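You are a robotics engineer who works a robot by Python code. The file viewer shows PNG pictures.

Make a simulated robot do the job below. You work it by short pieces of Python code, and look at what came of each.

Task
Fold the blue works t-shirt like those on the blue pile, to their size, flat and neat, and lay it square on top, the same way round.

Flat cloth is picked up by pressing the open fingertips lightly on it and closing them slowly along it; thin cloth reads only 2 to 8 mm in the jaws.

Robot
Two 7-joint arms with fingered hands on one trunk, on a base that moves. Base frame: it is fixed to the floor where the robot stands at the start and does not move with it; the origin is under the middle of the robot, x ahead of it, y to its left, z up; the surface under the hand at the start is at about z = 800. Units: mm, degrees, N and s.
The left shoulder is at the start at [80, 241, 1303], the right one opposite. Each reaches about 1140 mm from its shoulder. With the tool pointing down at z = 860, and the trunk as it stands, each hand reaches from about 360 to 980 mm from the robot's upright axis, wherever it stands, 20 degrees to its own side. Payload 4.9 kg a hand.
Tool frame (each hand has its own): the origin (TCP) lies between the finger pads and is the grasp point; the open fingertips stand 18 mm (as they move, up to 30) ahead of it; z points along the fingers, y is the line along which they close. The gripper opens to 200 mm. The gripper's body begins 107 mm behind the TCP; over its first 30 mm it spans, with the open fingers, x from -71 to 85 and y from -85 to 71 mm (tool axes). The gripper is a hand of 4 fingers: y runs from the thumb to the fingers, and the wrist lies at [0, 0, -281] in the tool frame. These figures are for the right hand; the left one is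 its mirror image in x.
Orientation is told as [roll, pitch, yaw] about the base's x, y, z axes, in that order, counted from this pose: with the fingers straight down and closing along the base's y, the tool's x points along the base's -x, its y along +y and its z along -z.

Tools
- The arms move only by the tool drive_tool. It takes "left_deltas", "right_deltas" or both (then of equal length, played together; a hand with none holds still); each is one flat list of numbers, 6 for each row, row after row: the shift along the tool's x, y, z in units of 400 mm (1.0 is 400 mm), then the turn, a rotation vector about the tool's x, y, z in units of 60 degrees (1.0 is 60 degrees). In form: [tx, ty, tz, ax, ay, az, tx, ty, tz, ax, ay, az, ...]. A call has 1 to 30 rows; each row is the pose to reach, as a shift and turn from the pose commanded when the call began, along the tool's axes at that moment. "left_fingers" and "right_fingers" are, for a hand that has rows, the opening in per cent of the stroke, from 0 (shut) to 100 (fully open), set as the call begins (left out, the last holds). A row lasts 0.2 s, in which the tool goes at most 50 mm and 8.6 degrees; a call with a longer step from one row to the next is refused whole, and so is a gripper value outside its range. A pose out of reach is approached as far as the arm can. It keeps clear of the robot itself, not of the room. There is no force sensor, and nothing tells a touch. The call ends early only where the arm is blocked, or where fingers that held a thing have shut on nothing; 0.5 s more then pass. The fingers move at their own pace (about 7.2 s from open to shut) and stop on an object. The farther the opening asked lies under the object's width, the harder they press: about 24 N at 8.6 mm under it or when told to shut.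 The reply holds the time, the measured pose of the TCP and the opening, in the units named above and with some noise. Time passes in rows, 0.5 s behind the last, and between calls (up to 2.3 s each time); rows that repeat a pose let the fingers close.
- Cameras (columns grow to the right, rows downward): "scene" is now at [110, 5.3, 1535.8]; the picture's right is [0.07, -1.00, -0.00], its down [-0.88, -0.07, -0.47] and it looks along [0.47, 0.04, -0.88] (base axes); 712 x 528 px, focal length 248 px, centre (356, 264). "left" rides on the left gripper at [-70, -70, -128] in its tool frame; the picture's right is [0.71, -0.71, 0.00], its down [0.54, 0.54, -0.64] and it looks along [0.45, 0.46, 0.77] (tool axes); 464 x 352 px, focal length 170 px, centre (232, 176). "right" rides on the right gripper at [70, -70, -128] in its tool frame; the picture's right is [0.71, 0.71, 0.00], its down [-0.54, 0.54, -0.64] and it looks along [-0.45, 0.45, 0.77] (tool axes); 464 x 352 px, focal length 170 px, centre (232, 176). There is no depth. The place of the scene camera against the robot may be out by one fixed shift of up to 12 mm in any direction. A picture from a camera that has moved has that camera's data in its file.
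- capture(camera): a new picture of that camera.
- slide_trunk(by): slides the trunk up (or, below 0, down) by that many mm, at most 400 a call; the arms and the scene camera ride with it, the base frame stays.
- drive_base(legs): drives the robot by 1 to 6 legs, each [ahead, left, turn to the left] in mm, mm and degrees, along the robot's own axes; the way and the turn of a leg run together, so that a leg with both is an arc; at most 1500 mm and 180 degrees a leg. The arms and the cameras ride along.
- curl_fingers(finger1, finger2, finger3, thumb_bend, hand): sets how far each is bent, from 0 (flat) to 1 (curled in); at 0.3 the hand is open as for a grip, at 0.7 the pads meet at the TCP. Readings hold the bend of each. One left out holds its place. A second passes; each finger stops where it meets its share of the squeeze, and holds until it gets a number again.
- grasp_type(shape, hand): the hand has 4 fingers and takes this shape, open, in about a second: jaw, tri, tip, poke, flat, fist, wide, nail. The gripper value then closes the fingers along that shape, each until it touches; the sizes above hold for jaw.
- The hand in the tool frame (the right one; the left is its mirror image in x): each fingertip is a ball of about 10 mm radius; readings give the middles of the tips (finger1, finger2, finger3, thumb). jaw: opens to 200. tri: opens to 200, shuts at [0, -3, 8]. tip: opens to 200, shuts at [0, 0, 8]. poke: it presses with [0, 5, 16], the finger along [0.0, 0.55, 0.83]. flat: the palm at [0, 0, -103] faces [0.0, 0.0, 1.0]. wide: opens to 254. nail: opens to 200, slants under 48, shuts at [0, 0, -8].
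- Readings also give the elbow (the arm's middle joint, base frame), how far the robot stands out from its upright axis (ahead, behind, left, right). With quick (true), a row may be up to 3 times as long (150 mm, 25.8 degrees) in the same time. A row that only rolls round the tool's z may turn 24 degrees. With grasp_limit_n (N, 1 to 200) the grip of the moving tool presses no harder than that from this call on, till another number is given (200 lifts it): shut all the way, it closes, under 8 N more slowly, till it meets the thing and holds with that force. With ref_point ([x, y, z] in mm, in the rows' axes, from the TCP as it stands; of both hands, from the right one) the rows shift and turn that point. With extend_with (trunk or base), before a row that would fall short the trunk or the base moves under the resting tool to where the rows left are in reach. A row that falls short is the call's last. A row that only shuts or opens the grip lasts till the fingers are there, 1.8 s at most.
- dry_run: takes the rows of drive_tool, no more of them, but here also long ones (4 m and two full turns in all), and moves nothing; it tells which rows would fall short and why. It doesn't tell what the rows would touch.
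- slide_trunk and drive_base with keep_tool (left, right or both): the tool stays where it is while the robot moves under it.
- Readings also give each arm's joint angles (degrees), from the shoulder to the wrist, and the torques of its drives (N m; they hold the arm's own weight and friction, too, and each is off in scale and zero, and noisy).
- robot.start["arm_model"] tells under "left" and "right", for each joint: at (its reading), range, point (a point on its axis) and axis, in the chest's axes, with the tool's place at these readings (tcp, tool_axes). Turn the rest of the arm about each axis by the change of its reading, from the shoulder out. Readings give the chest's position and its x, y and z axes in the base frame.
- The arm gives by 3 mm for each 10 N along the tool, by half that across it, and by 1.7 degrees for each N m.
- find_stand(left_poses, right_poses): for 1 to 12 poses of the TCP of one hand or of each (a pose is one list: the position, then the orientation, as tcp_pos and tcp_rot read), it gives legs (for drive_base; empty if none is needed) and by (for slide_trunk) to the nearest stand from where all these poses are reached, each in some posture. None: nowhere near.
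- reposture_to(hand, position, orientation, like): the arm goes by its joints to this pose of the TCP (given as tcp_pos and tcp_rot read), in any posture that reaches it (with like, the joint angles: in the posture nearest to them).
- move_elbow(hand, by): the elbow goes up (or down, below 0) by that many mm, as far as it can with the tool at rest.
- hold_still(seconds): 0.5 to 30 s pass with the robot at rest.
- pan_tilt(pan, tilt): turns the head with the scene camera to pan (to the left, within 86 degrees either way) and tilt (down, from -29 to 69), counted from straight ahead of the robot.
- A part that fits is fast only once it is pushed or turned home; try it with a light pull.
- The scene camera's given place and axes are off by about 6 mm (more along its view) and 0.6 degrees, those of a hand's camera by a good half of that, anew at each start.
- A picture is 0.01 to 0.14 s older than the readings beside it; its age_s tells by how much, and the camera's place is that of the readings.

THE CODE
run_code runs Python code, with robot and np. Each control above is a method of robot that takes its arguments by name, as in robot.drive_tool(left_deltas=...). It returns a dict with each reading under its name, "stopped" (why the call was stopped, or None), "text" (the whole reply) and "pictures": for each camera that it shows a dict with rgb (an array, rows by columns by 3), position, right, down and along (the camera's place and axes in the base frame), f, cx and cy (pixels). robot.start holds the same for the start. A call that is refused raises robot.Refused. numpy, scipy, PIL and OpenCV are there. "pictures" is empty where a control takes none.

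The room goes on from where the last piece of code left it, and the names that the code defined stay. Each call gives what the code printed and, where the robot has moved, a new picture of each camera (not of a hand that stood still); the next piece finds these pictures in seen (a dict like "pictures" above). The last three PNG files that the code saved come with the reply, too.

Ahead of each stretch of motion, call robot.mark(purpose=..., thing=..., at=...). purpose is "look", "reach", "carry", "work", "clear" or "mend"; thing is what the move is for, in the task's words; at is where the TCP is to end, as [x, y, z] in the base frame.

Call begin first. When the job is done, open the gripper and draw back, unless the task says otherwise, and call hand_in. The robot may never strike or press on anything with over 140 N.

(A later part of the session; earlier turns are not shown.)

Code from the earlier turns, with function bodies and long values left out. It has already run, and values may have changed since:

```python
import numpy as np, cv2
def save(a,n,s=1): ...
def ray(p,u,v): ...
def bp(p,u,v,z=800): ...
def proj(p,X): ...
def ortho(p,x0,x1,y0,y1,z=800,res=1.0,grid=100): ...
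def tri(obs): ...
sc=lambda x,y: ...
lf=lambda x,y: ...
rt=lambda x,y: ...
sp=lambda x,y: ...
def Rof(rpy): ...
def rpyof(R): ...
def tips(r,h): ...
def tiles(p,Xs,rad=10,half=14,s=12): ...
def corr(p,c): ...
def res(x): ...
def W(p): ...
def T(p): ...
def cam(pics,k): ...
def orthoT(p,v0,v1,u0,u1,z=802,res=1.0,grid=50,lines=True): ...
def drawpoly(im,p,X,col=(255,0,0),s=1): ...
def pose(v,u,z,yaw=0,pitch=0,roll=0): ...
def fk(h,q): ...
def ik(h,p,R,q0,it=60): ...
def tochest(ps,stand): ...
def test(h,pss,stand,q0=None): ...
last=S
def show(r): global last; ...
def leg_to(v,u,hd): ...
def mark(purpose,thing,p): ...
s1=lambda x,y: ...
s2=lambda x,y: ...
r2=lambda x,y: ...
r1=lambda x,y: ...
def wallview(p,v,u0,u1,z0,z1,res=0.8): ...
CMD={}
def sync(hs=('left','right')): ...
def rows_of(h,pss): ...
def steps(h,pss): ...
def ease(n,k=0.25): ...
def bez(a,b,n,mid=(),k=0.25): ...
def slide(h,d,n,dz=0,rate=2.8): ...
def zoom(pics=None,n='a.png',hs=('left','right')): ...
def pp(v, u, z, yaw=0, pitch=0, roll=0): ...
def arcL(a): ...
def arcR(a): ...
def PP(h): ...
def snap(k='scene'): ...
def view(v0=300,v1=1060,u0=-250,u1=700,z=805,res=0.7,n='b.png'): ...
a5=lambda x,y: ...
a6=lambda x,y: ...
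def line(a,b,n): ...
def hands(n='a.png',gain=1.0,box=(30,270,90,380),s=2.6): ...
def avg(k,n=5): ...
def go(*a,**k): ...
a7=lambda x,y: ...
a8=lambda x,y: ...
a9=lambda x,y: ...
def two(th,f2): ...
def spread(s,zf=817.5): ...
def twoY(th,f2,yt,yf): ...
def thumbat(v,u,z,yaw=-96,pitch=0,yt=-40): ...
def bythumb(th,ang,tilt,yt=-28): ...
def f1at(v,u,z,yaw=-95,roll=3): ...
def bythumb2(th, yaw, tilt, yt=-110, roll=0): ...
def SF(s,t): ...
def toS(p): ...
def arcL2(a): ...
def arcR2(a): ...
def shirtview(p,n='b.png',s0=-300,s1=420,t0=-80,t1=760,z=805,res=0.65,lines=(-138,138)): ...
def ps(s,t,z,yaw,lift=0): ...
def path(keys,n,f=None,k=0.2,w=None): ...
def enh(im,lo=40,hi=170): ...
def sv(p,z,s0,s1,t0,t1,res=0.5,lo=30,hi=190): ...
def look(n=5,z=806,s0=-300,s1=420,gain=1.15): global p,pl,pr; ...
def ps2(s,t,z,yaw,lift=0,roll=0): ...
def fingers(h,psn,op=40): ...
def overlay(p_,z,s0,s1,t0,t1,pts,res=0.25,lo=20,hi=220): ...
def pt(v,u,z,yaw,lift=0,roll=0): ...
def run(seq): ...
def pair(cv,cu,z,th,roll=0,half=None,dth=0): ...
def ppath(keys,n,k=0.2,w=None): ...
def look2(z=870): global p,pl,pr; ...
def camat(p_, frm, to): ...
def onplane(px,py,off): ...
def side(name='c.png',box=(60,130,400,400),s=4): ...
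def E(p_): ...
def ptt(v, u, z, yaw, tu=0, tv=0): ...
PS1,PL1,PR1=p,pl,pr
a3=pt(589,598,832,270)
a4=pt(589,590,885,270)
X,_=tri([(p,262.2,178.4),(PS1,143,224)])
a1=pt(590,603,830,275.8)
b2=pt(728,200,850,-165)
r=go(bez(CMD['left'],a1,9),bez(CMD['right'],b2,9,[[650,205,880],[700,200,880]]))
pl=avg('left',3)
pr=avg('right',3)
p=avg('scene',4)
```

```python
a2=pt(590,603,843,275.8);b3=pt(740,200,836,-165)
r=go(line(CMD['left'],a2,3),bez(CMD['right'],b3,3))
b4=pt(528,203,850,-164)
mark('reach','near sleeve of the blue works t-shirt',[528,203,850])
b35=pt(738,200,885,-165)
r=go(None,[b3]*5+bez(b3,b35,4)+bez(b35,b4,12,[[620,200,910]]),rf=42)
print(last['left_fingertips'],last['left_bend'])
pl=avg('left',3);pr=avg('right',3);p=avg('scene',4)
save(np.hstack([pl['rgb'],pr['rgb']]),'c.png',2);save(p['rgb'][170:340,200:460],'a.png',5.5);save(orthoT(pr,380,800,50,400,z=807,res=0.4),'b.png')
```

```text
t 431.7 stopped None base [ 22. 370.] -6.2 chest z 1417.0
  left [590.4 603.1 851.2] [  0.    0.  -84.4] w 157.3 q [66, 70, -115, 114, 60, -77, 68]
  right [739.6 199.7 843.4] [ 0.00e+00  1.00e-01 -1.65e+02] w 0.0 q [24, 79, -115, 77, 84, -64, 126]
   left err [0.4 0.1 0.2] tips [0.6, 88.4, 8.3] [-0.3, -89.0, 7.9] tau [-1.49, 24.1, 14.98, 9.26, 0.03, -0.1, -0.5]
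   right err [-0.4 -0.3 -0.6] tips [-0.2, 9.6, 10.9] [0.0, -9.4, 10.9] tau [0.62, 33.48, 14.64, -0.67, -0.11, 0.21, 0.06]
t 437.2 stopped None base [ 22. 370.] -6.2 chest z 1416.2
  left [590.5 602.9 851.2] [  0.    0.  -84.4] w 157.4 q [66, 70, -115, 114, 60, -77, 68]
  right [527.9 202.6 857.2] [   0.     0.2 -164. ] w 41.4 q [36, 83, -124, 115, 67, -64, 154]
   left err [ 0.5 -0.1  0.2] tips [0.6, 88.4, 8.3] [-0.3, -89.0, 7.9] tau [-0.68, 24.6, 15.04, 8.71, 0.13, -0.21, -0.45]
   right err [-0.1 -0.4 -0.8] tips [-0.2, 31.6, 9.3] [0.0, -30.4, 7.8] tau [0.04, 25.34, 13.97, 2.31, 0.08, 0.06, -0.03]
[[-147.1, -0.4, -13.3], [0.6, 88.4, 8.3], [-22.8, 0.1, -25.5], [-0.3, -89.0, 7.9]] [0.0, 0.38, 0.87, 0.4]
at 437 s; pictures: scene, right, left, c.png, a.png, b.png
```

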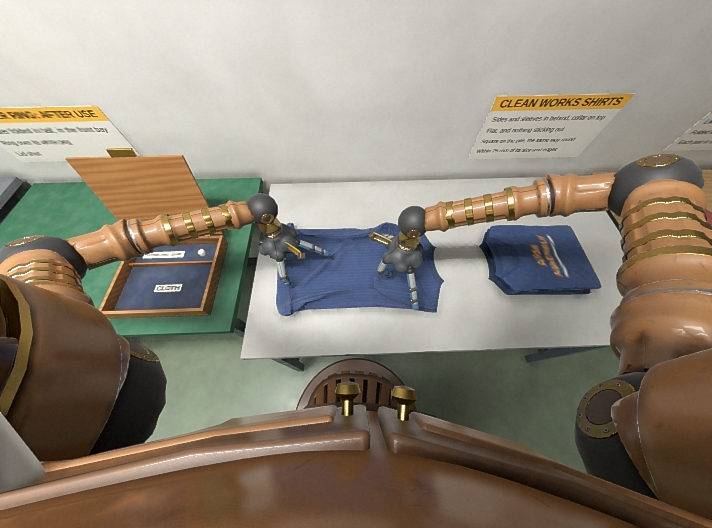

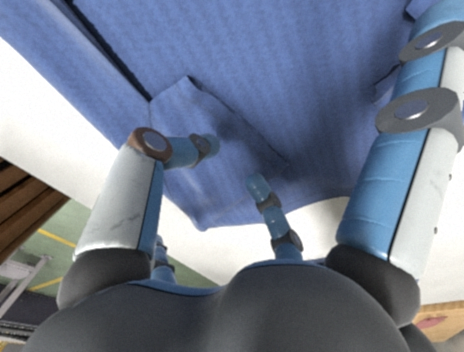

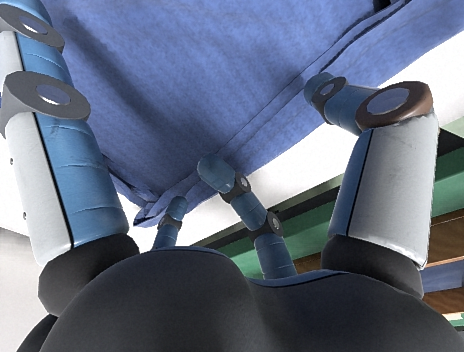

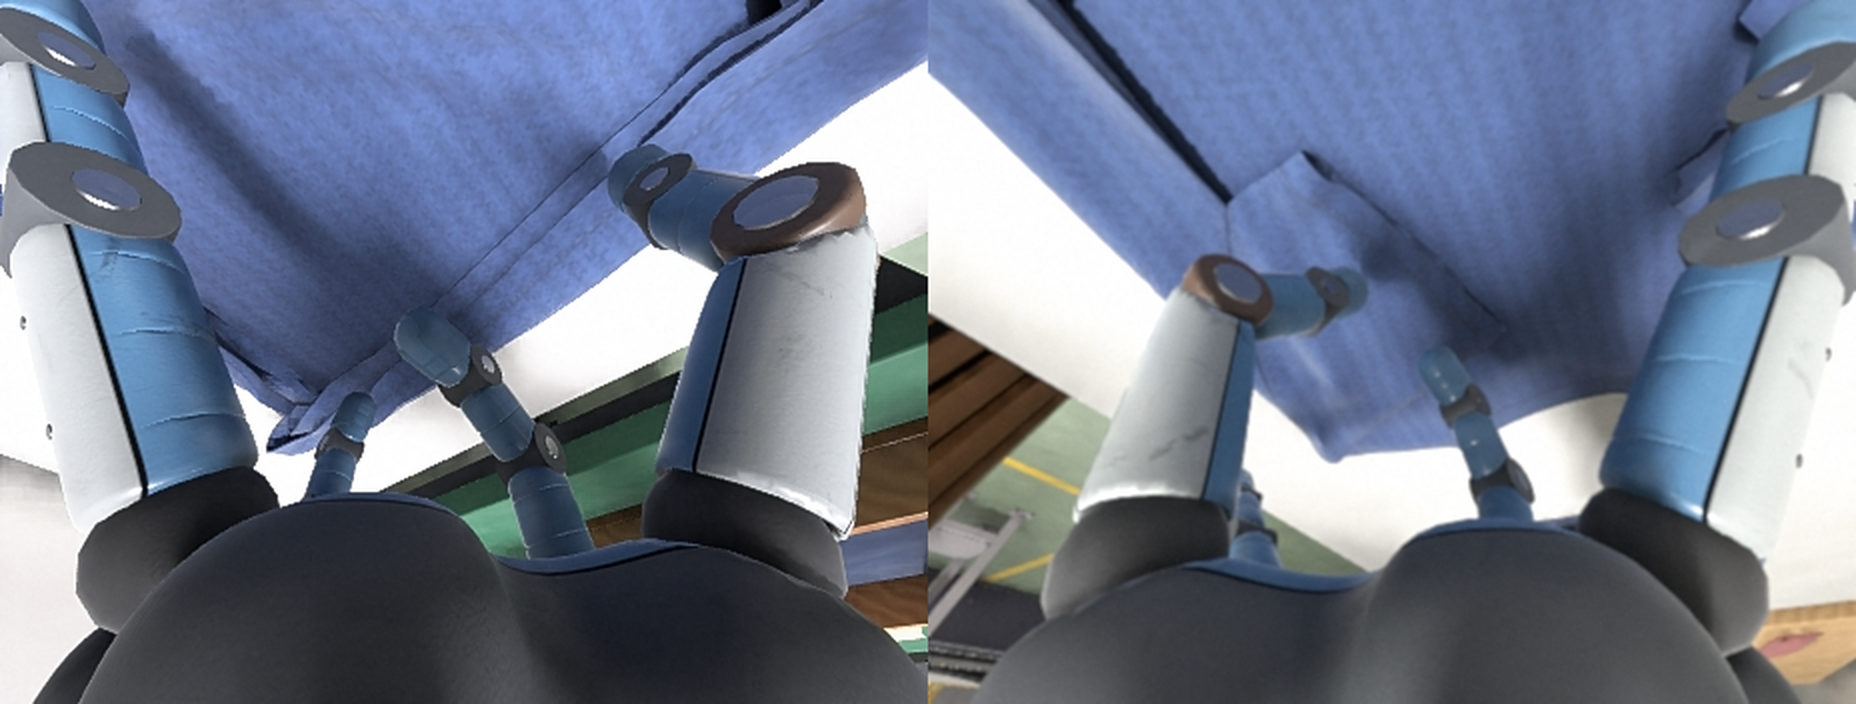

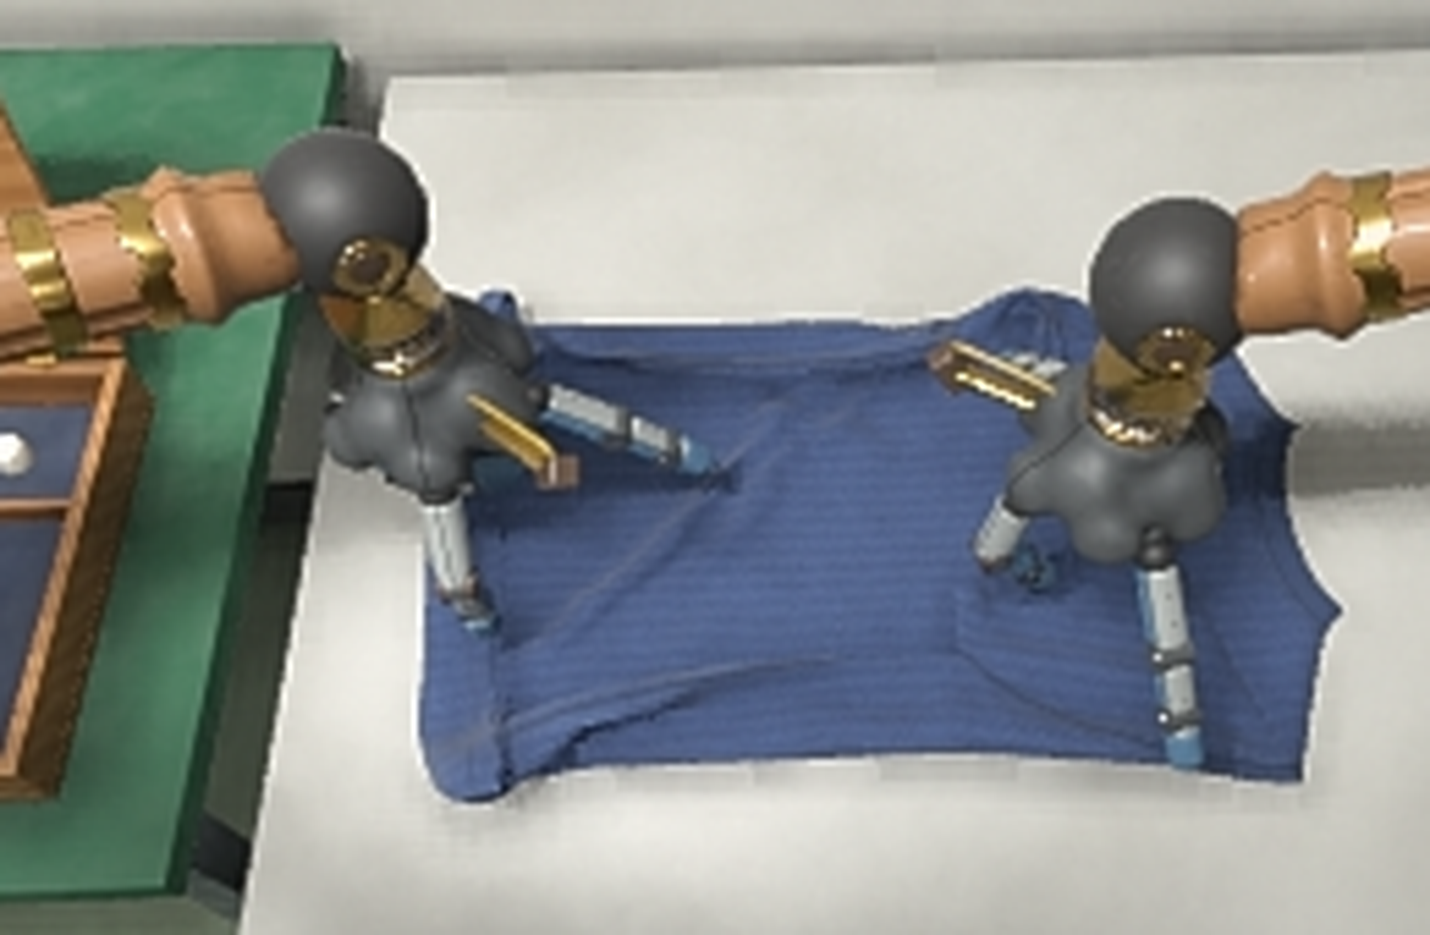

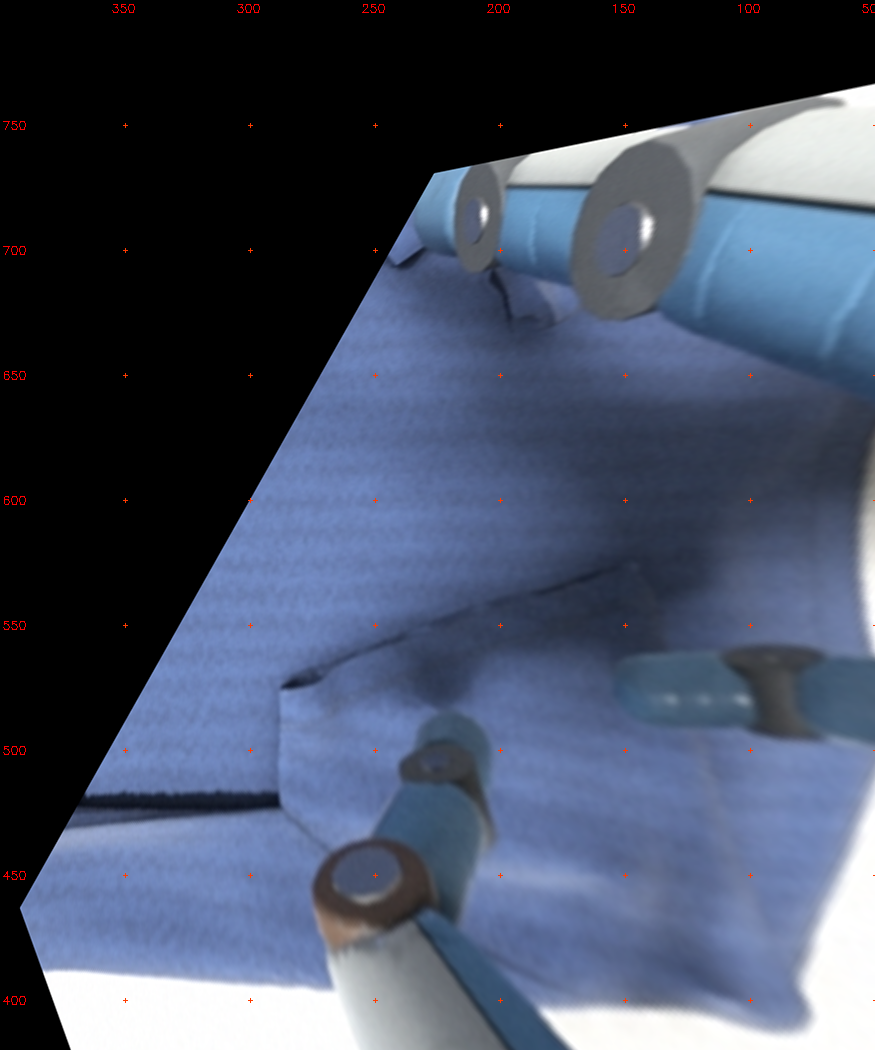

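```python
P0=np.array(last['left_tcp_pos']);Rl=Rof(last['left_tcp_rot'])
def inTool(p_,x,y,yy):
    d=Rl.T@ray(p_,x,y);o=Rl.T@(np.array(p_['position'])-P0);return (o+d*(yy-o[1])/d[1]).round(1)
for x,y,yy in ((243.5,181,-6),(275,222.5,-6),(283,222,-3),(295,262,0),(208,165,0)): print(inTool(pl,x,y,yy))
save(orthoT(pl,400,800,450,720,z=806,res=0.4),'b.png')
```

```text
[  8.6  -6.  -18.9]
[ 47.2  -6.  -41.9]
[ 68.9  -3.  -29.4]
[ 77.8   0.  -64.1]
[-25.6   0.  -22.8]
at 437 s; pictures: b.png
```

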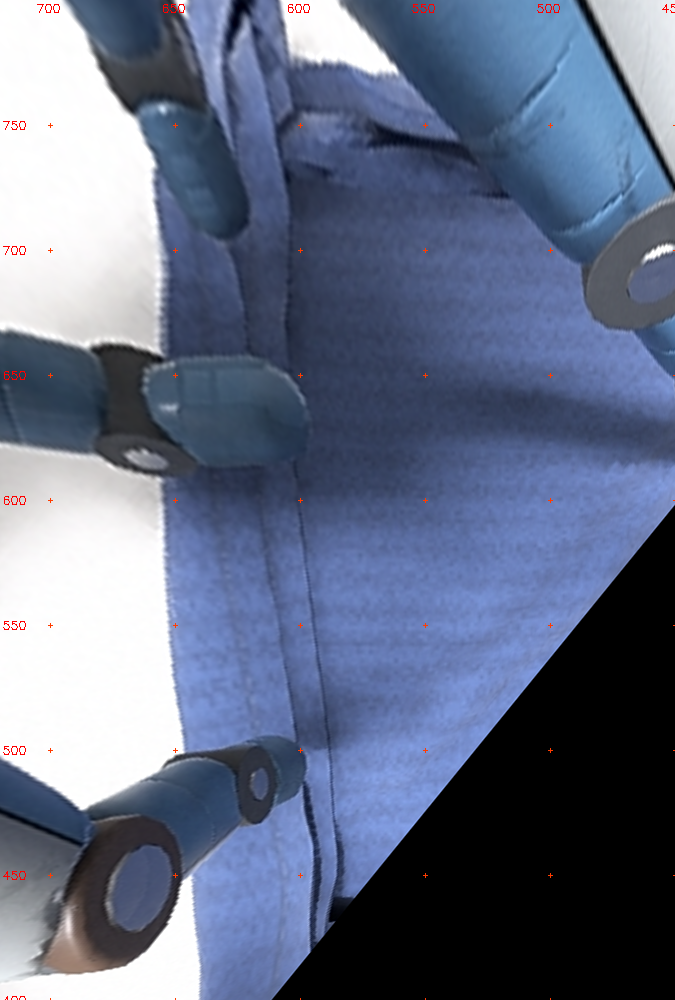

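```python
a3=ptt(590,603,814.6,275.8,4);a4=ptt(590,694,814.6,271,4)
mark('mend','hem lip of the blue works t-shirt',[590,694,815])
r=go(bez(CMD['left'],a3,5)+[a3]+bez(a3,a4,12),None)
print(last['left_fingertips'],last['left_bend'])
pl=avg('left',3);p=avg('scene',4)
save(pl['rgb'],'c.png',3);save(p['rgb'][170:340,200:460],'a.png',5.5);save(orthoT(pl,380,820,480,750,z=805,res=0.4),'b.png')
```

```text
t 441.3 stopped None base [ 22. 370.] -6.2 chest z 1416.3
  left [590.9 693.3 822.6] [  0.    3.9 -89. ] w 157.4 q [71, 73, -120, 110, 60, -73, 57]
  right [528.  202.8 857.2] [   0.     0.2 -164. ] w 41.4 q [36, 83, -124, 115, 67, -64, 154]
   left err [ 0.9 -0.2  0. ] tips [0.6, 88.4, 8.3] [-0.3, -89.0, 7.9] tau [-1.49, 25.7, 14.74, 8.91, -0.18, -0.37, -0.39]
   right err [ 0.  -0.2 -0.8] tips [-0.2, 31.6, 9.3] [0.0, -30.4, 7.8] tau [0.76, 24.98, 13.95, 2.18, -0.01, 0.12, -0.05]
[[-147.1, -0.4, -13.3], [0.6, 88.4, 8.3], [-26.9, 0.1, -50.6], [-0.3, -89.0, 7.9]] [0.0, 0.38, 0.98, 0.4]
at 442 s; pictures: scene, left, c.png, a.png, b.png
```

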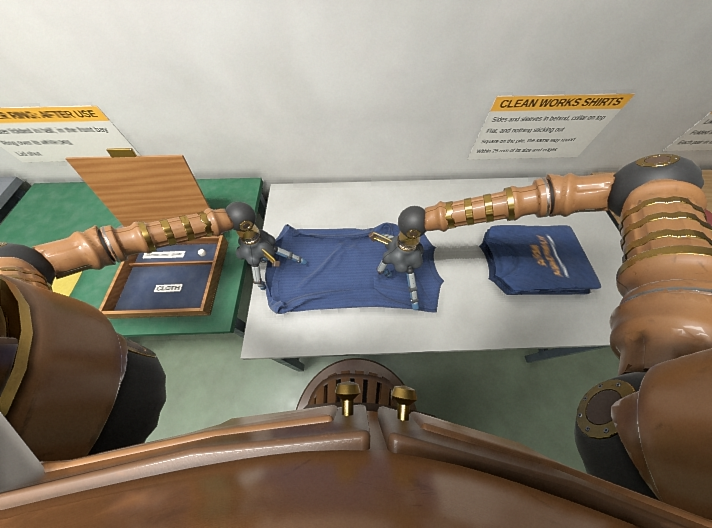

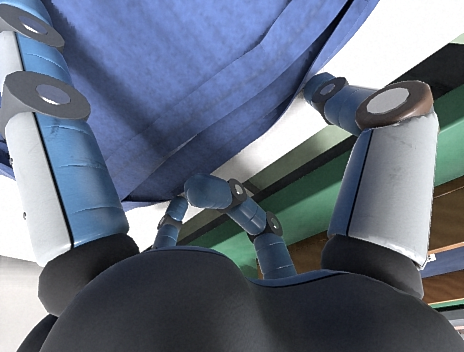

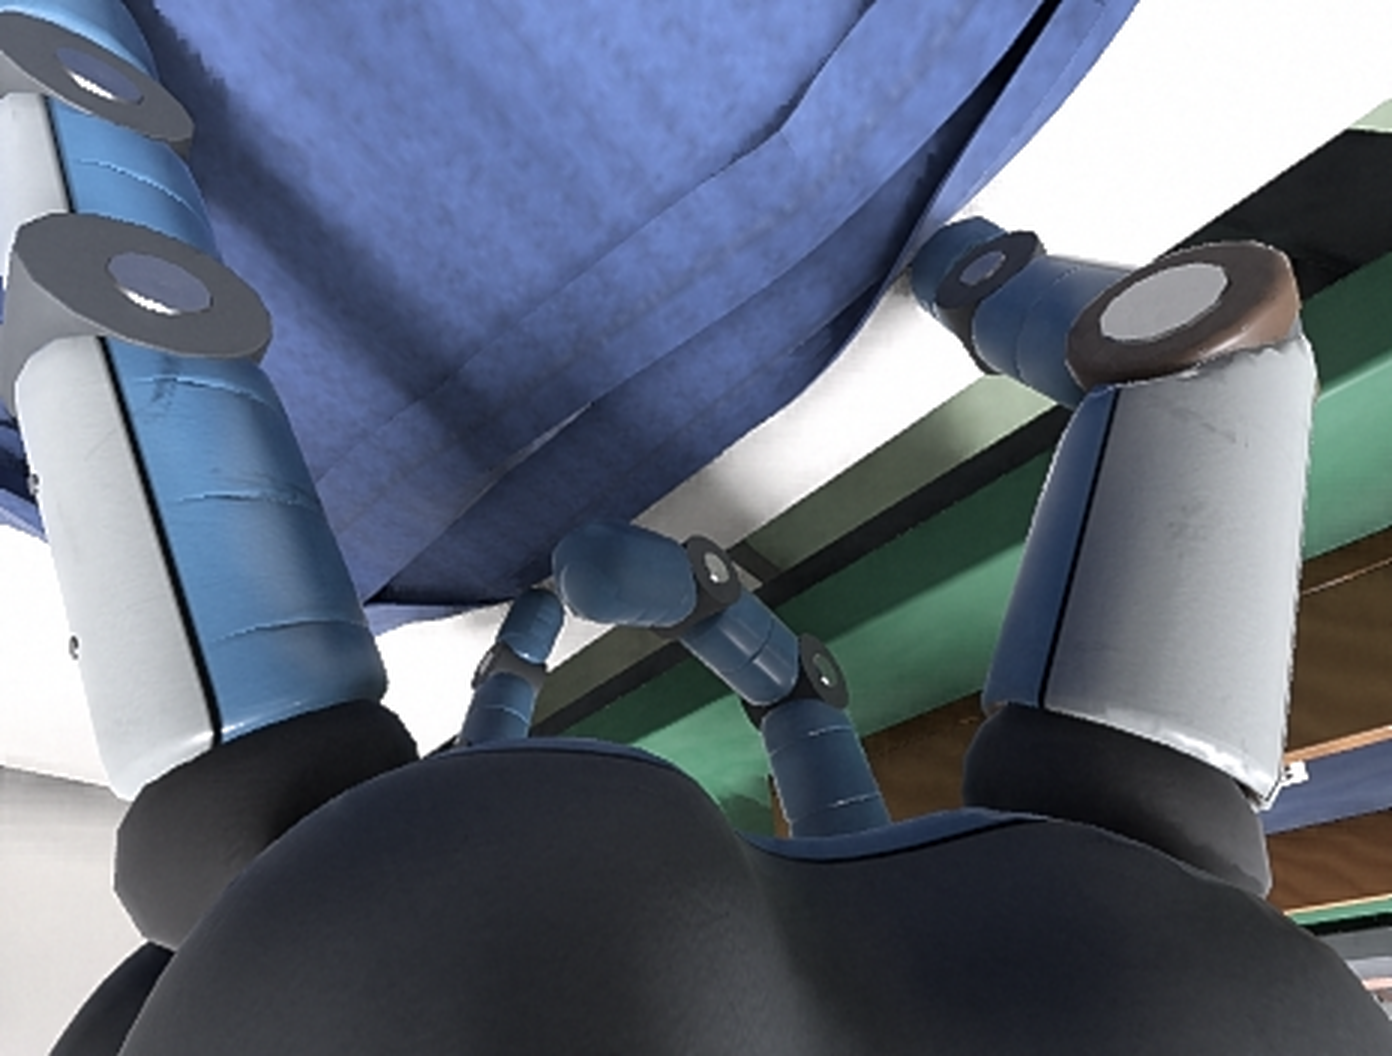

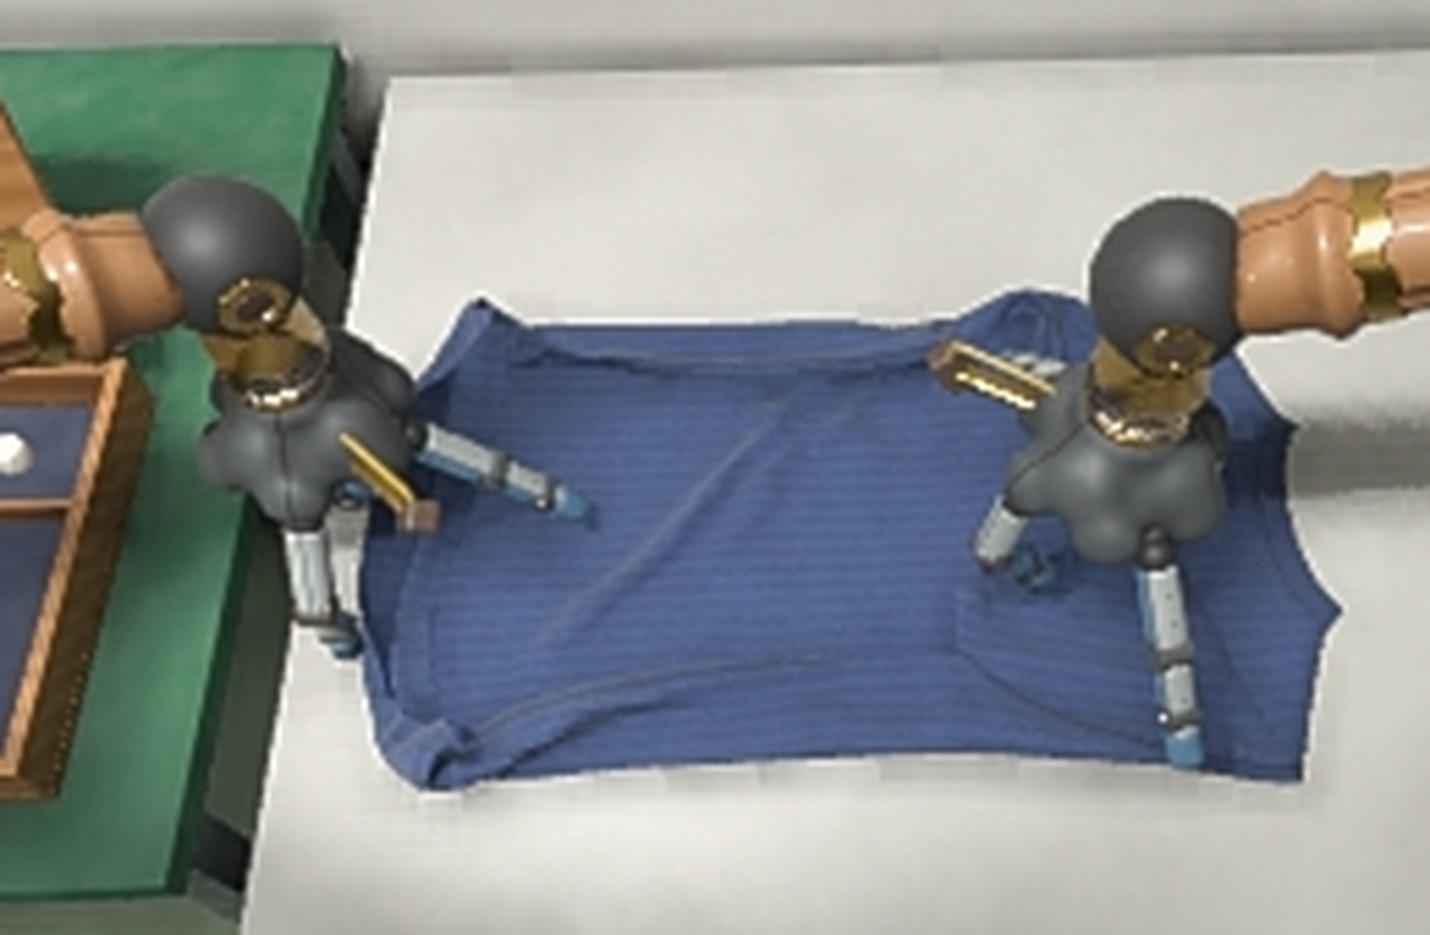

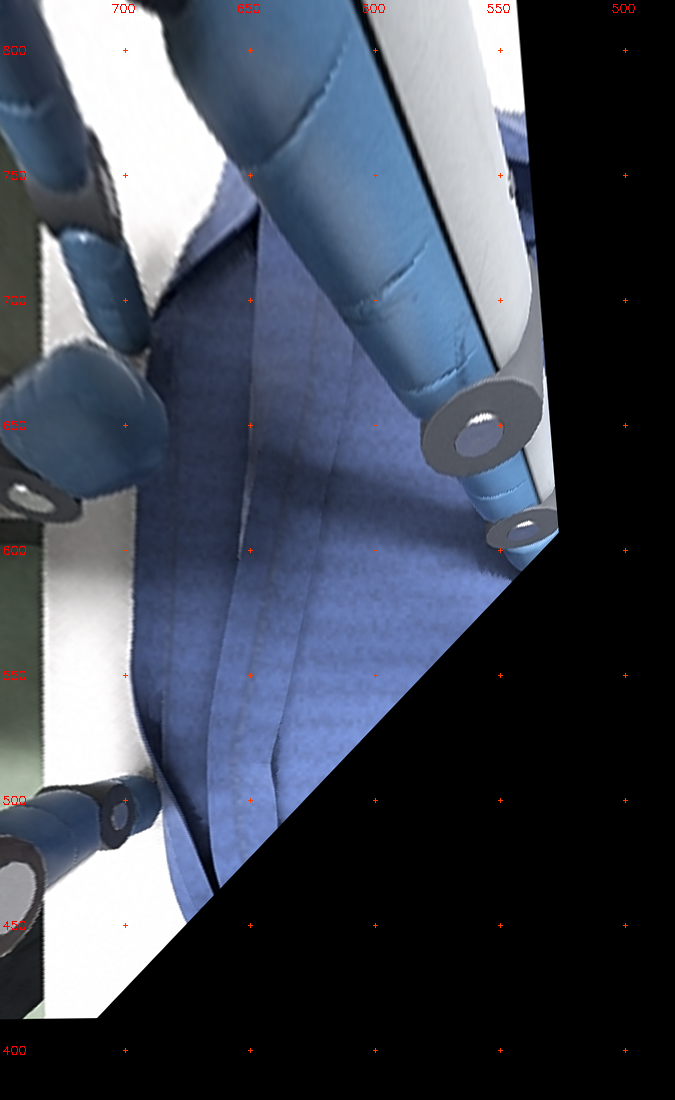

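```python
a5=ptt(588,690,875,268,4);a6=pt(440,610,885,195)
mark('reach','near hem corner of the blue works t-shirt',[440,610,885])
r=go(bez(CMD['left'],a5,4),None)
r=go(bez(a5,a6,14,[[540,640,925]]),None,lf=42)
print(last['left_fingertips'],last['left_bend'])
pl=avg('left',3);p=avg('scene',5)
save(enh(pl['rgb'][0:260,60:380],20,220),'c.png',4);save(enh(p['rgb'][200:340,240:460],10,170),'a.png',6.5);save(orthoT(pl,350,650,450,750,z=808,res=0.3),'b.png')
```

```text
t 442.9 stopped None base [ 22. 370.] -6.2 chest z 1417.0
  left [588.2 689.7 883.2] [  0.1   3.8 -91.8] w 157.4 q [72, 77, -116, 116, 64, -76, 56]
  right [527.9 203.  857.2] [   0.     0.2 -164. ] w 41.4 q [36, 83, -124, 115, 67, -64, 154]
   left err [0.2 0.3 0.2] tips [0.6, 88.4, 8.3] [-0.3, -89.0, 7.9] tau [-1.39, 26.1, 15.85, 7.67, 0.05, -0.4, -0.39]
   right err [-0.1  0.  -0.8] tips [-0.2, 31.6, 9.3] [0.0, -30.4, 7.8] tau [0.22, 25.6, 14.05, 2.3, -0.02, 0.06, -0.06]
t 446.2 stopped None base [ 22. 370.] -6.2 chest z 1416.4
  left [440.3 610.7 892.8] [   0.     0.3 -165. ] w 41.8 q [68, 86, -131, 137, 55, -67, 10]
  right [527.9 202.8 857.3] [   0.     0.2 -164. ] w 41.4 q [36, 83, -124, 115, 67, -64, 154]
   left err [ 0.3  0.7 -0.2] tips [0.2, 31.3, 7.6] [0.7, -29.6, 8.6] tau [-0.09, 23.92, 11.86, 9.08, -0.14, -0.25, -0.41]
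   right err [-0.1 -0.2 -0.7] tips [-0.2, 31.6, 9.3] [0.0, -30.4, 7.8] tau [0.81, 25.31, 13.69, 1.77, -0.08, 0.16, -0.11]
[[-143.5, 0.0, -10.3], [0.2, 31.3, 7.6], [147.0, -0.2, -12.7], [0.7, -29.6, 8.6]] [0.0, 0.62, 0.0, 0.62]
at 446 s; pictures: scene, left, c.png, a.png, b.png
```

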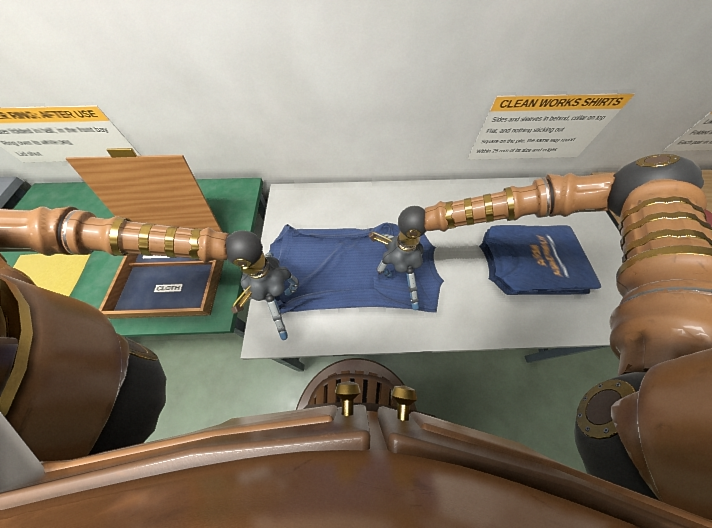

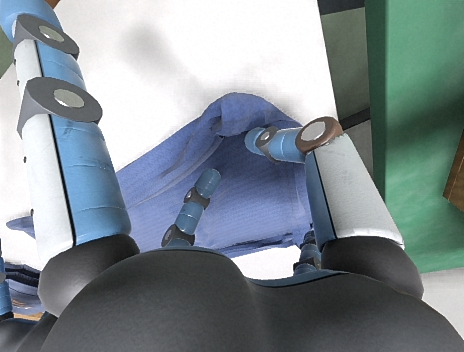

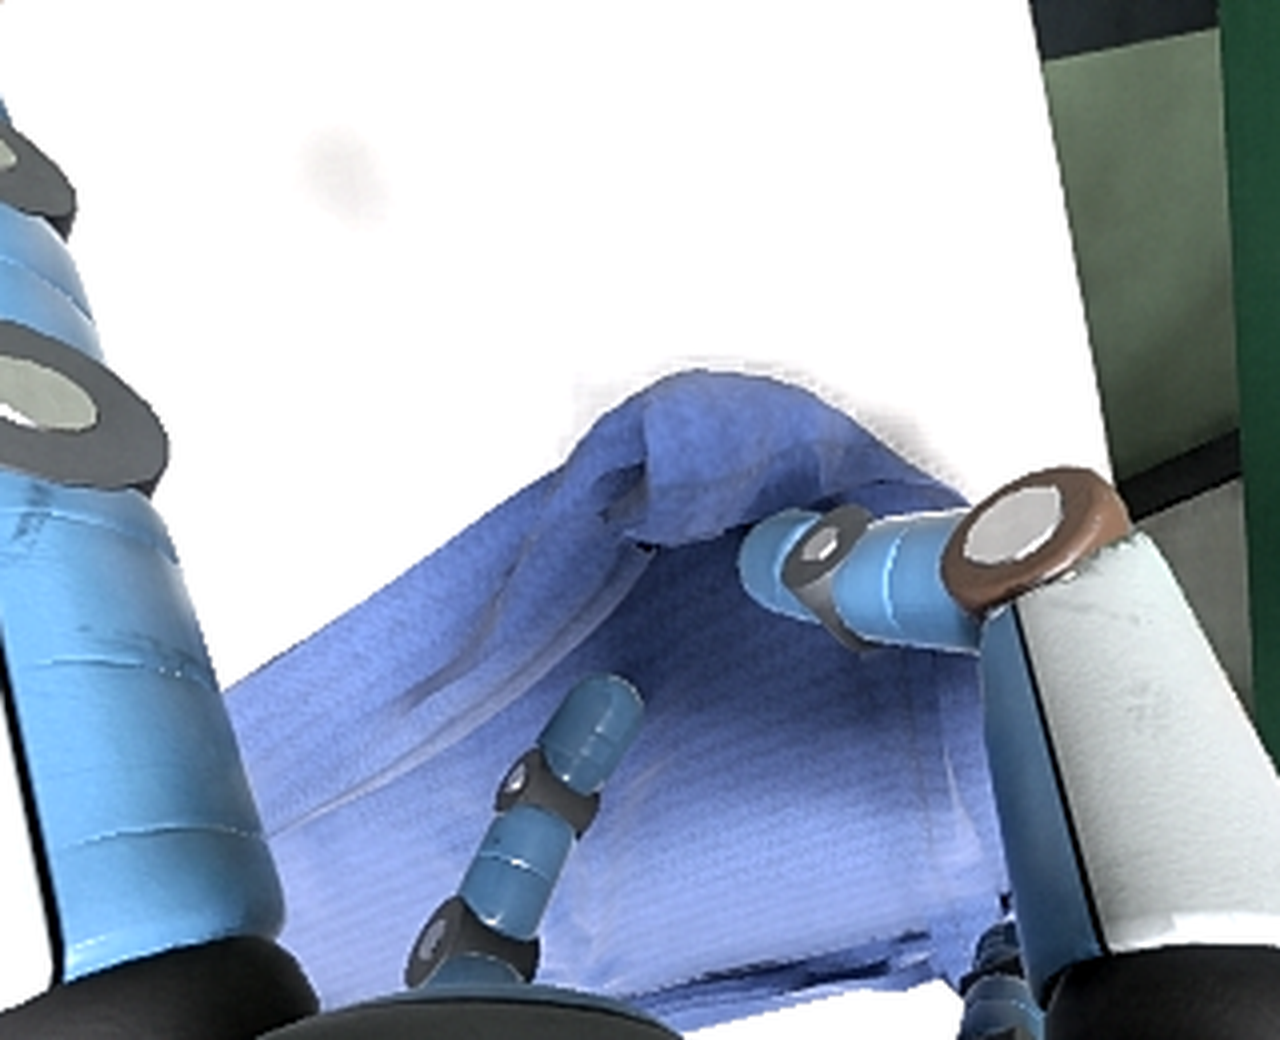

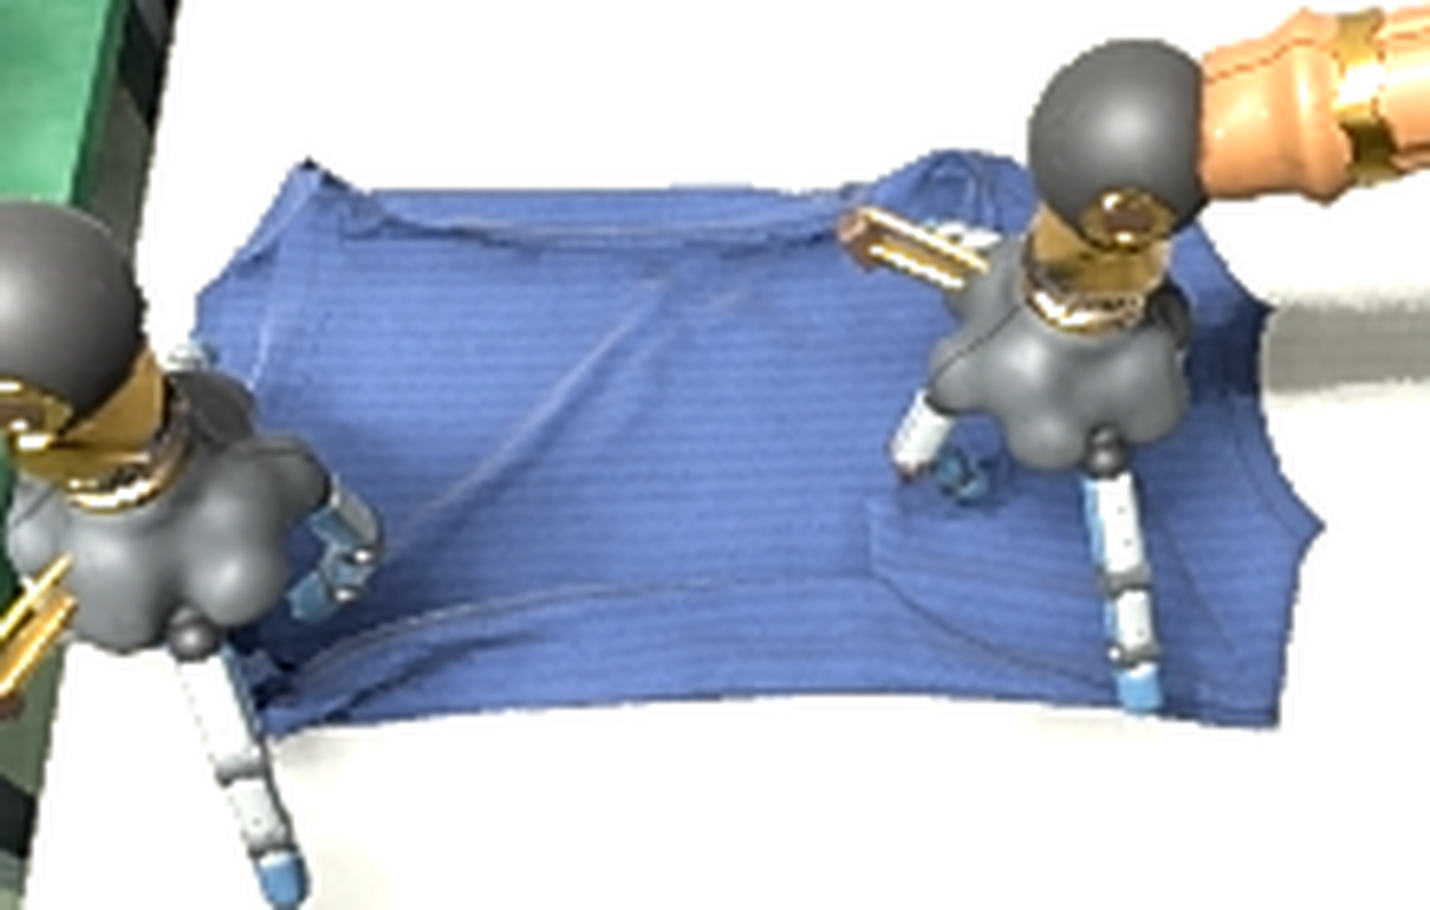

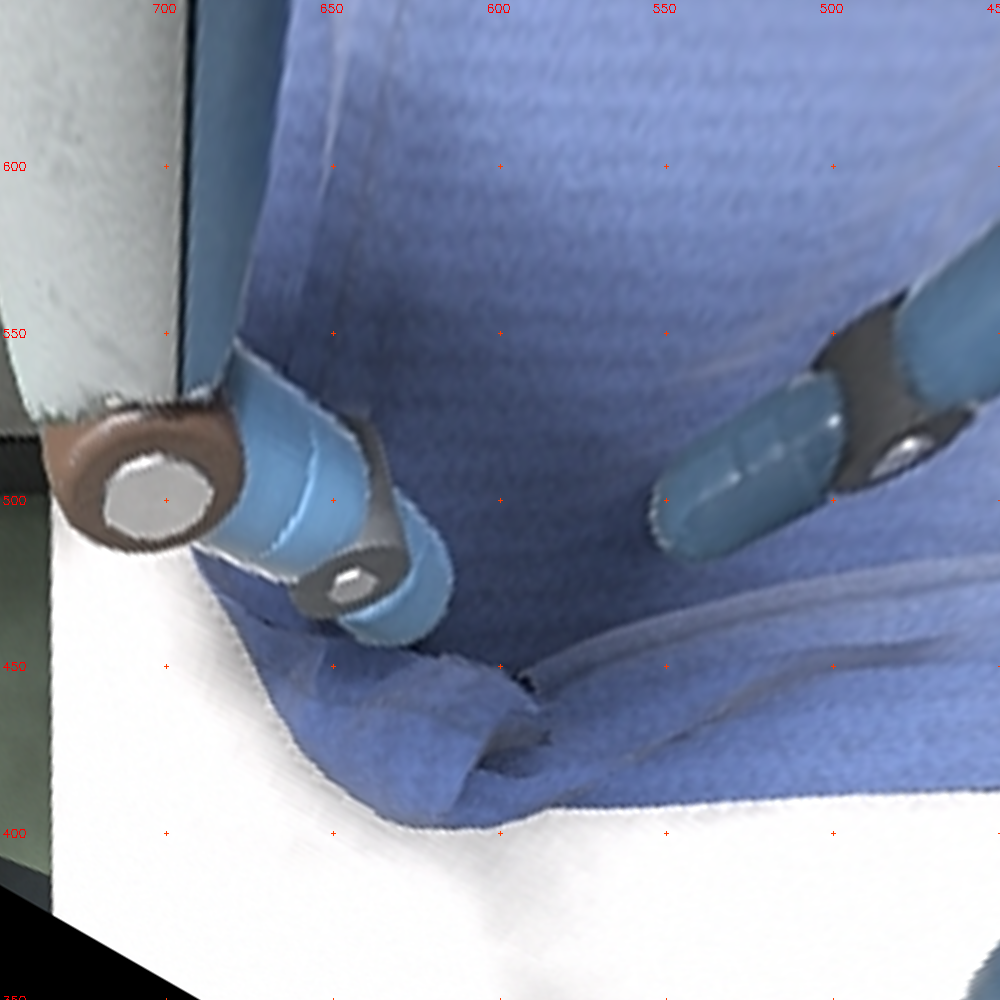

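```python
for (sx,sy),(lx,ly) in (((462,735),(650,545)),((428,778),(648,400)),((410,715),(815,478)),((440,722),(720,535))):
    X,e=tri([(p,200+sx/5.5,170+sy/5.5),(pl,60+lx/4,ly/4)]);print(T(X).round(),e)
print(T(pl['position']))
save(enh(pl['rgb'][80:160,180:290],40,200),'c.png',11)
```

```text
[430. 603. 839.] [array([-0.1, -0.6]), array([-1. , -1.5])]
[400. 623. 834.] [array([-0.1,  0.5]), array([0.6, 1.7])]
[458. 652. 795.] [array([0. , 0.2]), array([0.3, 0.4])]
[441. 621. 831.] [array([-0.1, -0.5]), array([-0.8, -1.1])]
[ 355.96875555  658.99213353 1020.50137213]
at 446 s; pictures: c.png
```

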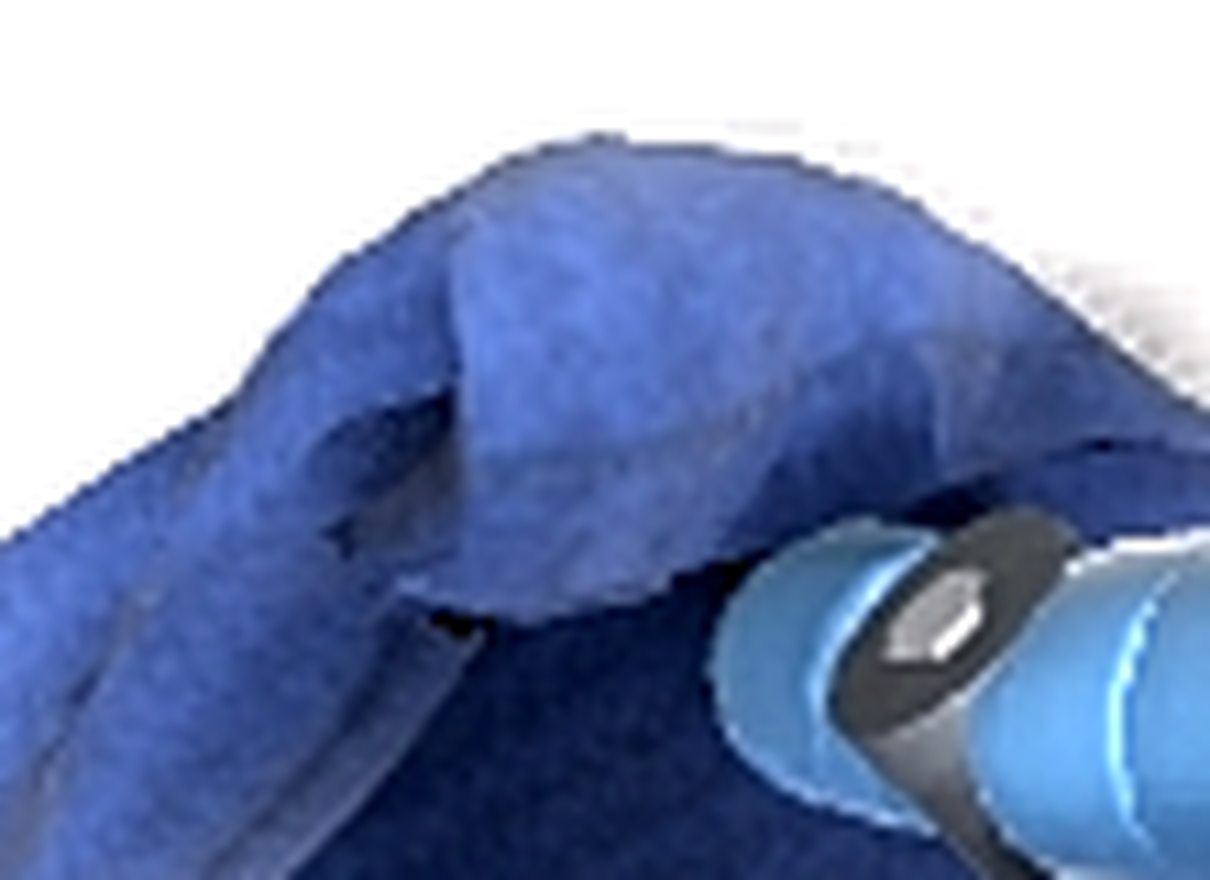

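```python
a1=pt(426,624,831,165);b1=pt(528,203,815.7,-164)
mark('reach','near flap of the blue works t-shirt',[426,624,831])
r=go(bez(CMD['left'],a1,8,[[426,622,870]]),bez(CMD['right'],b1,8),lf=36)
r=go([a1]*3,[b1]*3,lf=0,rf=0,grasp_limit_n=8)
a2=pt(462,668,880,185);b2=pt(555,208,850,-160)
mark('mend','near flap of the blue works t-shirt',[540,675,820])
r=go(bez(a1,a2,9,[[430,645,875]]),bez(b1,b2,9,[[530,203,845]]))
pl=avg('left',3);pr=avg('right',3);p=avg('scene',5)
save(np.hstack([pl['rgb'],pr['rgb']]),'c.png',2);save(enh(p['rgb'][200:340,230:460],10,170),'a.png',6.2)
```

```text
t 448.3 stopped None base [ 22. 370.] -6.2 chest z 1416.2
  left [426.4 623.9 838.6] [  0.    0.3 164.8] w 36.2 q [65, 86, -139, 133, 48, -60, -17]
  right [527.8 202.4 822.9] [   0.     0.2 -164. ] w 42.4 q [37, 77, -123, 112, 63, -65, 152]
   left err [ 0.4 -0.1 -0.4] tips [0.6, 28.0, 7.9] [-0.2, -27.9, 8.7] tau [-0.96, 24.81, 10.75, 10.17, -0.01, -0.34, -0.33]
   right err [-0.2 -0.6 -0.8] tips [0.2, 30.7, 7.7] [-0.4, -30.3, 8.6] tau [1.0, 23.99, 13.34, 3.28, 0.15, 0.22, -0.14]
t 452.1 stopped None base [ 22. 370.] -6.2 chest z 1416.2
  left [426.6 624.8 838.1] [  0.    0.3 164.8] w 0.0 q [65, 86, -140, 133, 48, -60, -17]
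  right [527.9 202.7 824.1] [   0.     0.2 -164. ] w 0.0 q [37, 77, -123, 112, 63, -65, 152]
   left err [ 0.6  0.8 -0.9] tips [0.5, 9.6, 12.7] [0.0, -9.1, 10.0] tau [-0.23, 23.88, 10.29, 9.34, 0.01, -0.37, -0.43]
   right err [-0.1 -0.3  0.4] tips [0.1, 11.8, 10.1] [-0.6, -10.1, 9.5] tau [0.55, 23.83, 11.78, 2.56, 0.15, 0.08, -0.08]
t 454.5 stopped None base [ 22. 370.] -6.2 chest z 1416.6
  left [462.3 668.1 887.5] [   0.2    0.4 -175.2] w 0.0 q [72, 90, -132, 133, 58, -60, -9]
  right [554.7 207.5 856.8] [   0.2    0.2 -159.9] w 0.0 q [36, 80, -120, 111, 68, -66, 146]
   left err [ 0.3  0.1 -0.5] tips [0.5, 9.6, 12.7] [0.0, -9.1, 10.0] tau [-1.31, 24.53, 11.84, 8.0, -0.21, -0.53, -0.31]
   right err [-0.3 -0.5 -1.2] tips [0.1, 11.8, 10.1] [-0.6, -10.1, 9.5] tau [0.61, 25.28, 14.89, 1.8, -0.08, 0.06, -0.03]
at 455 s; pictures: scene, right, left, c.png, a.png
```

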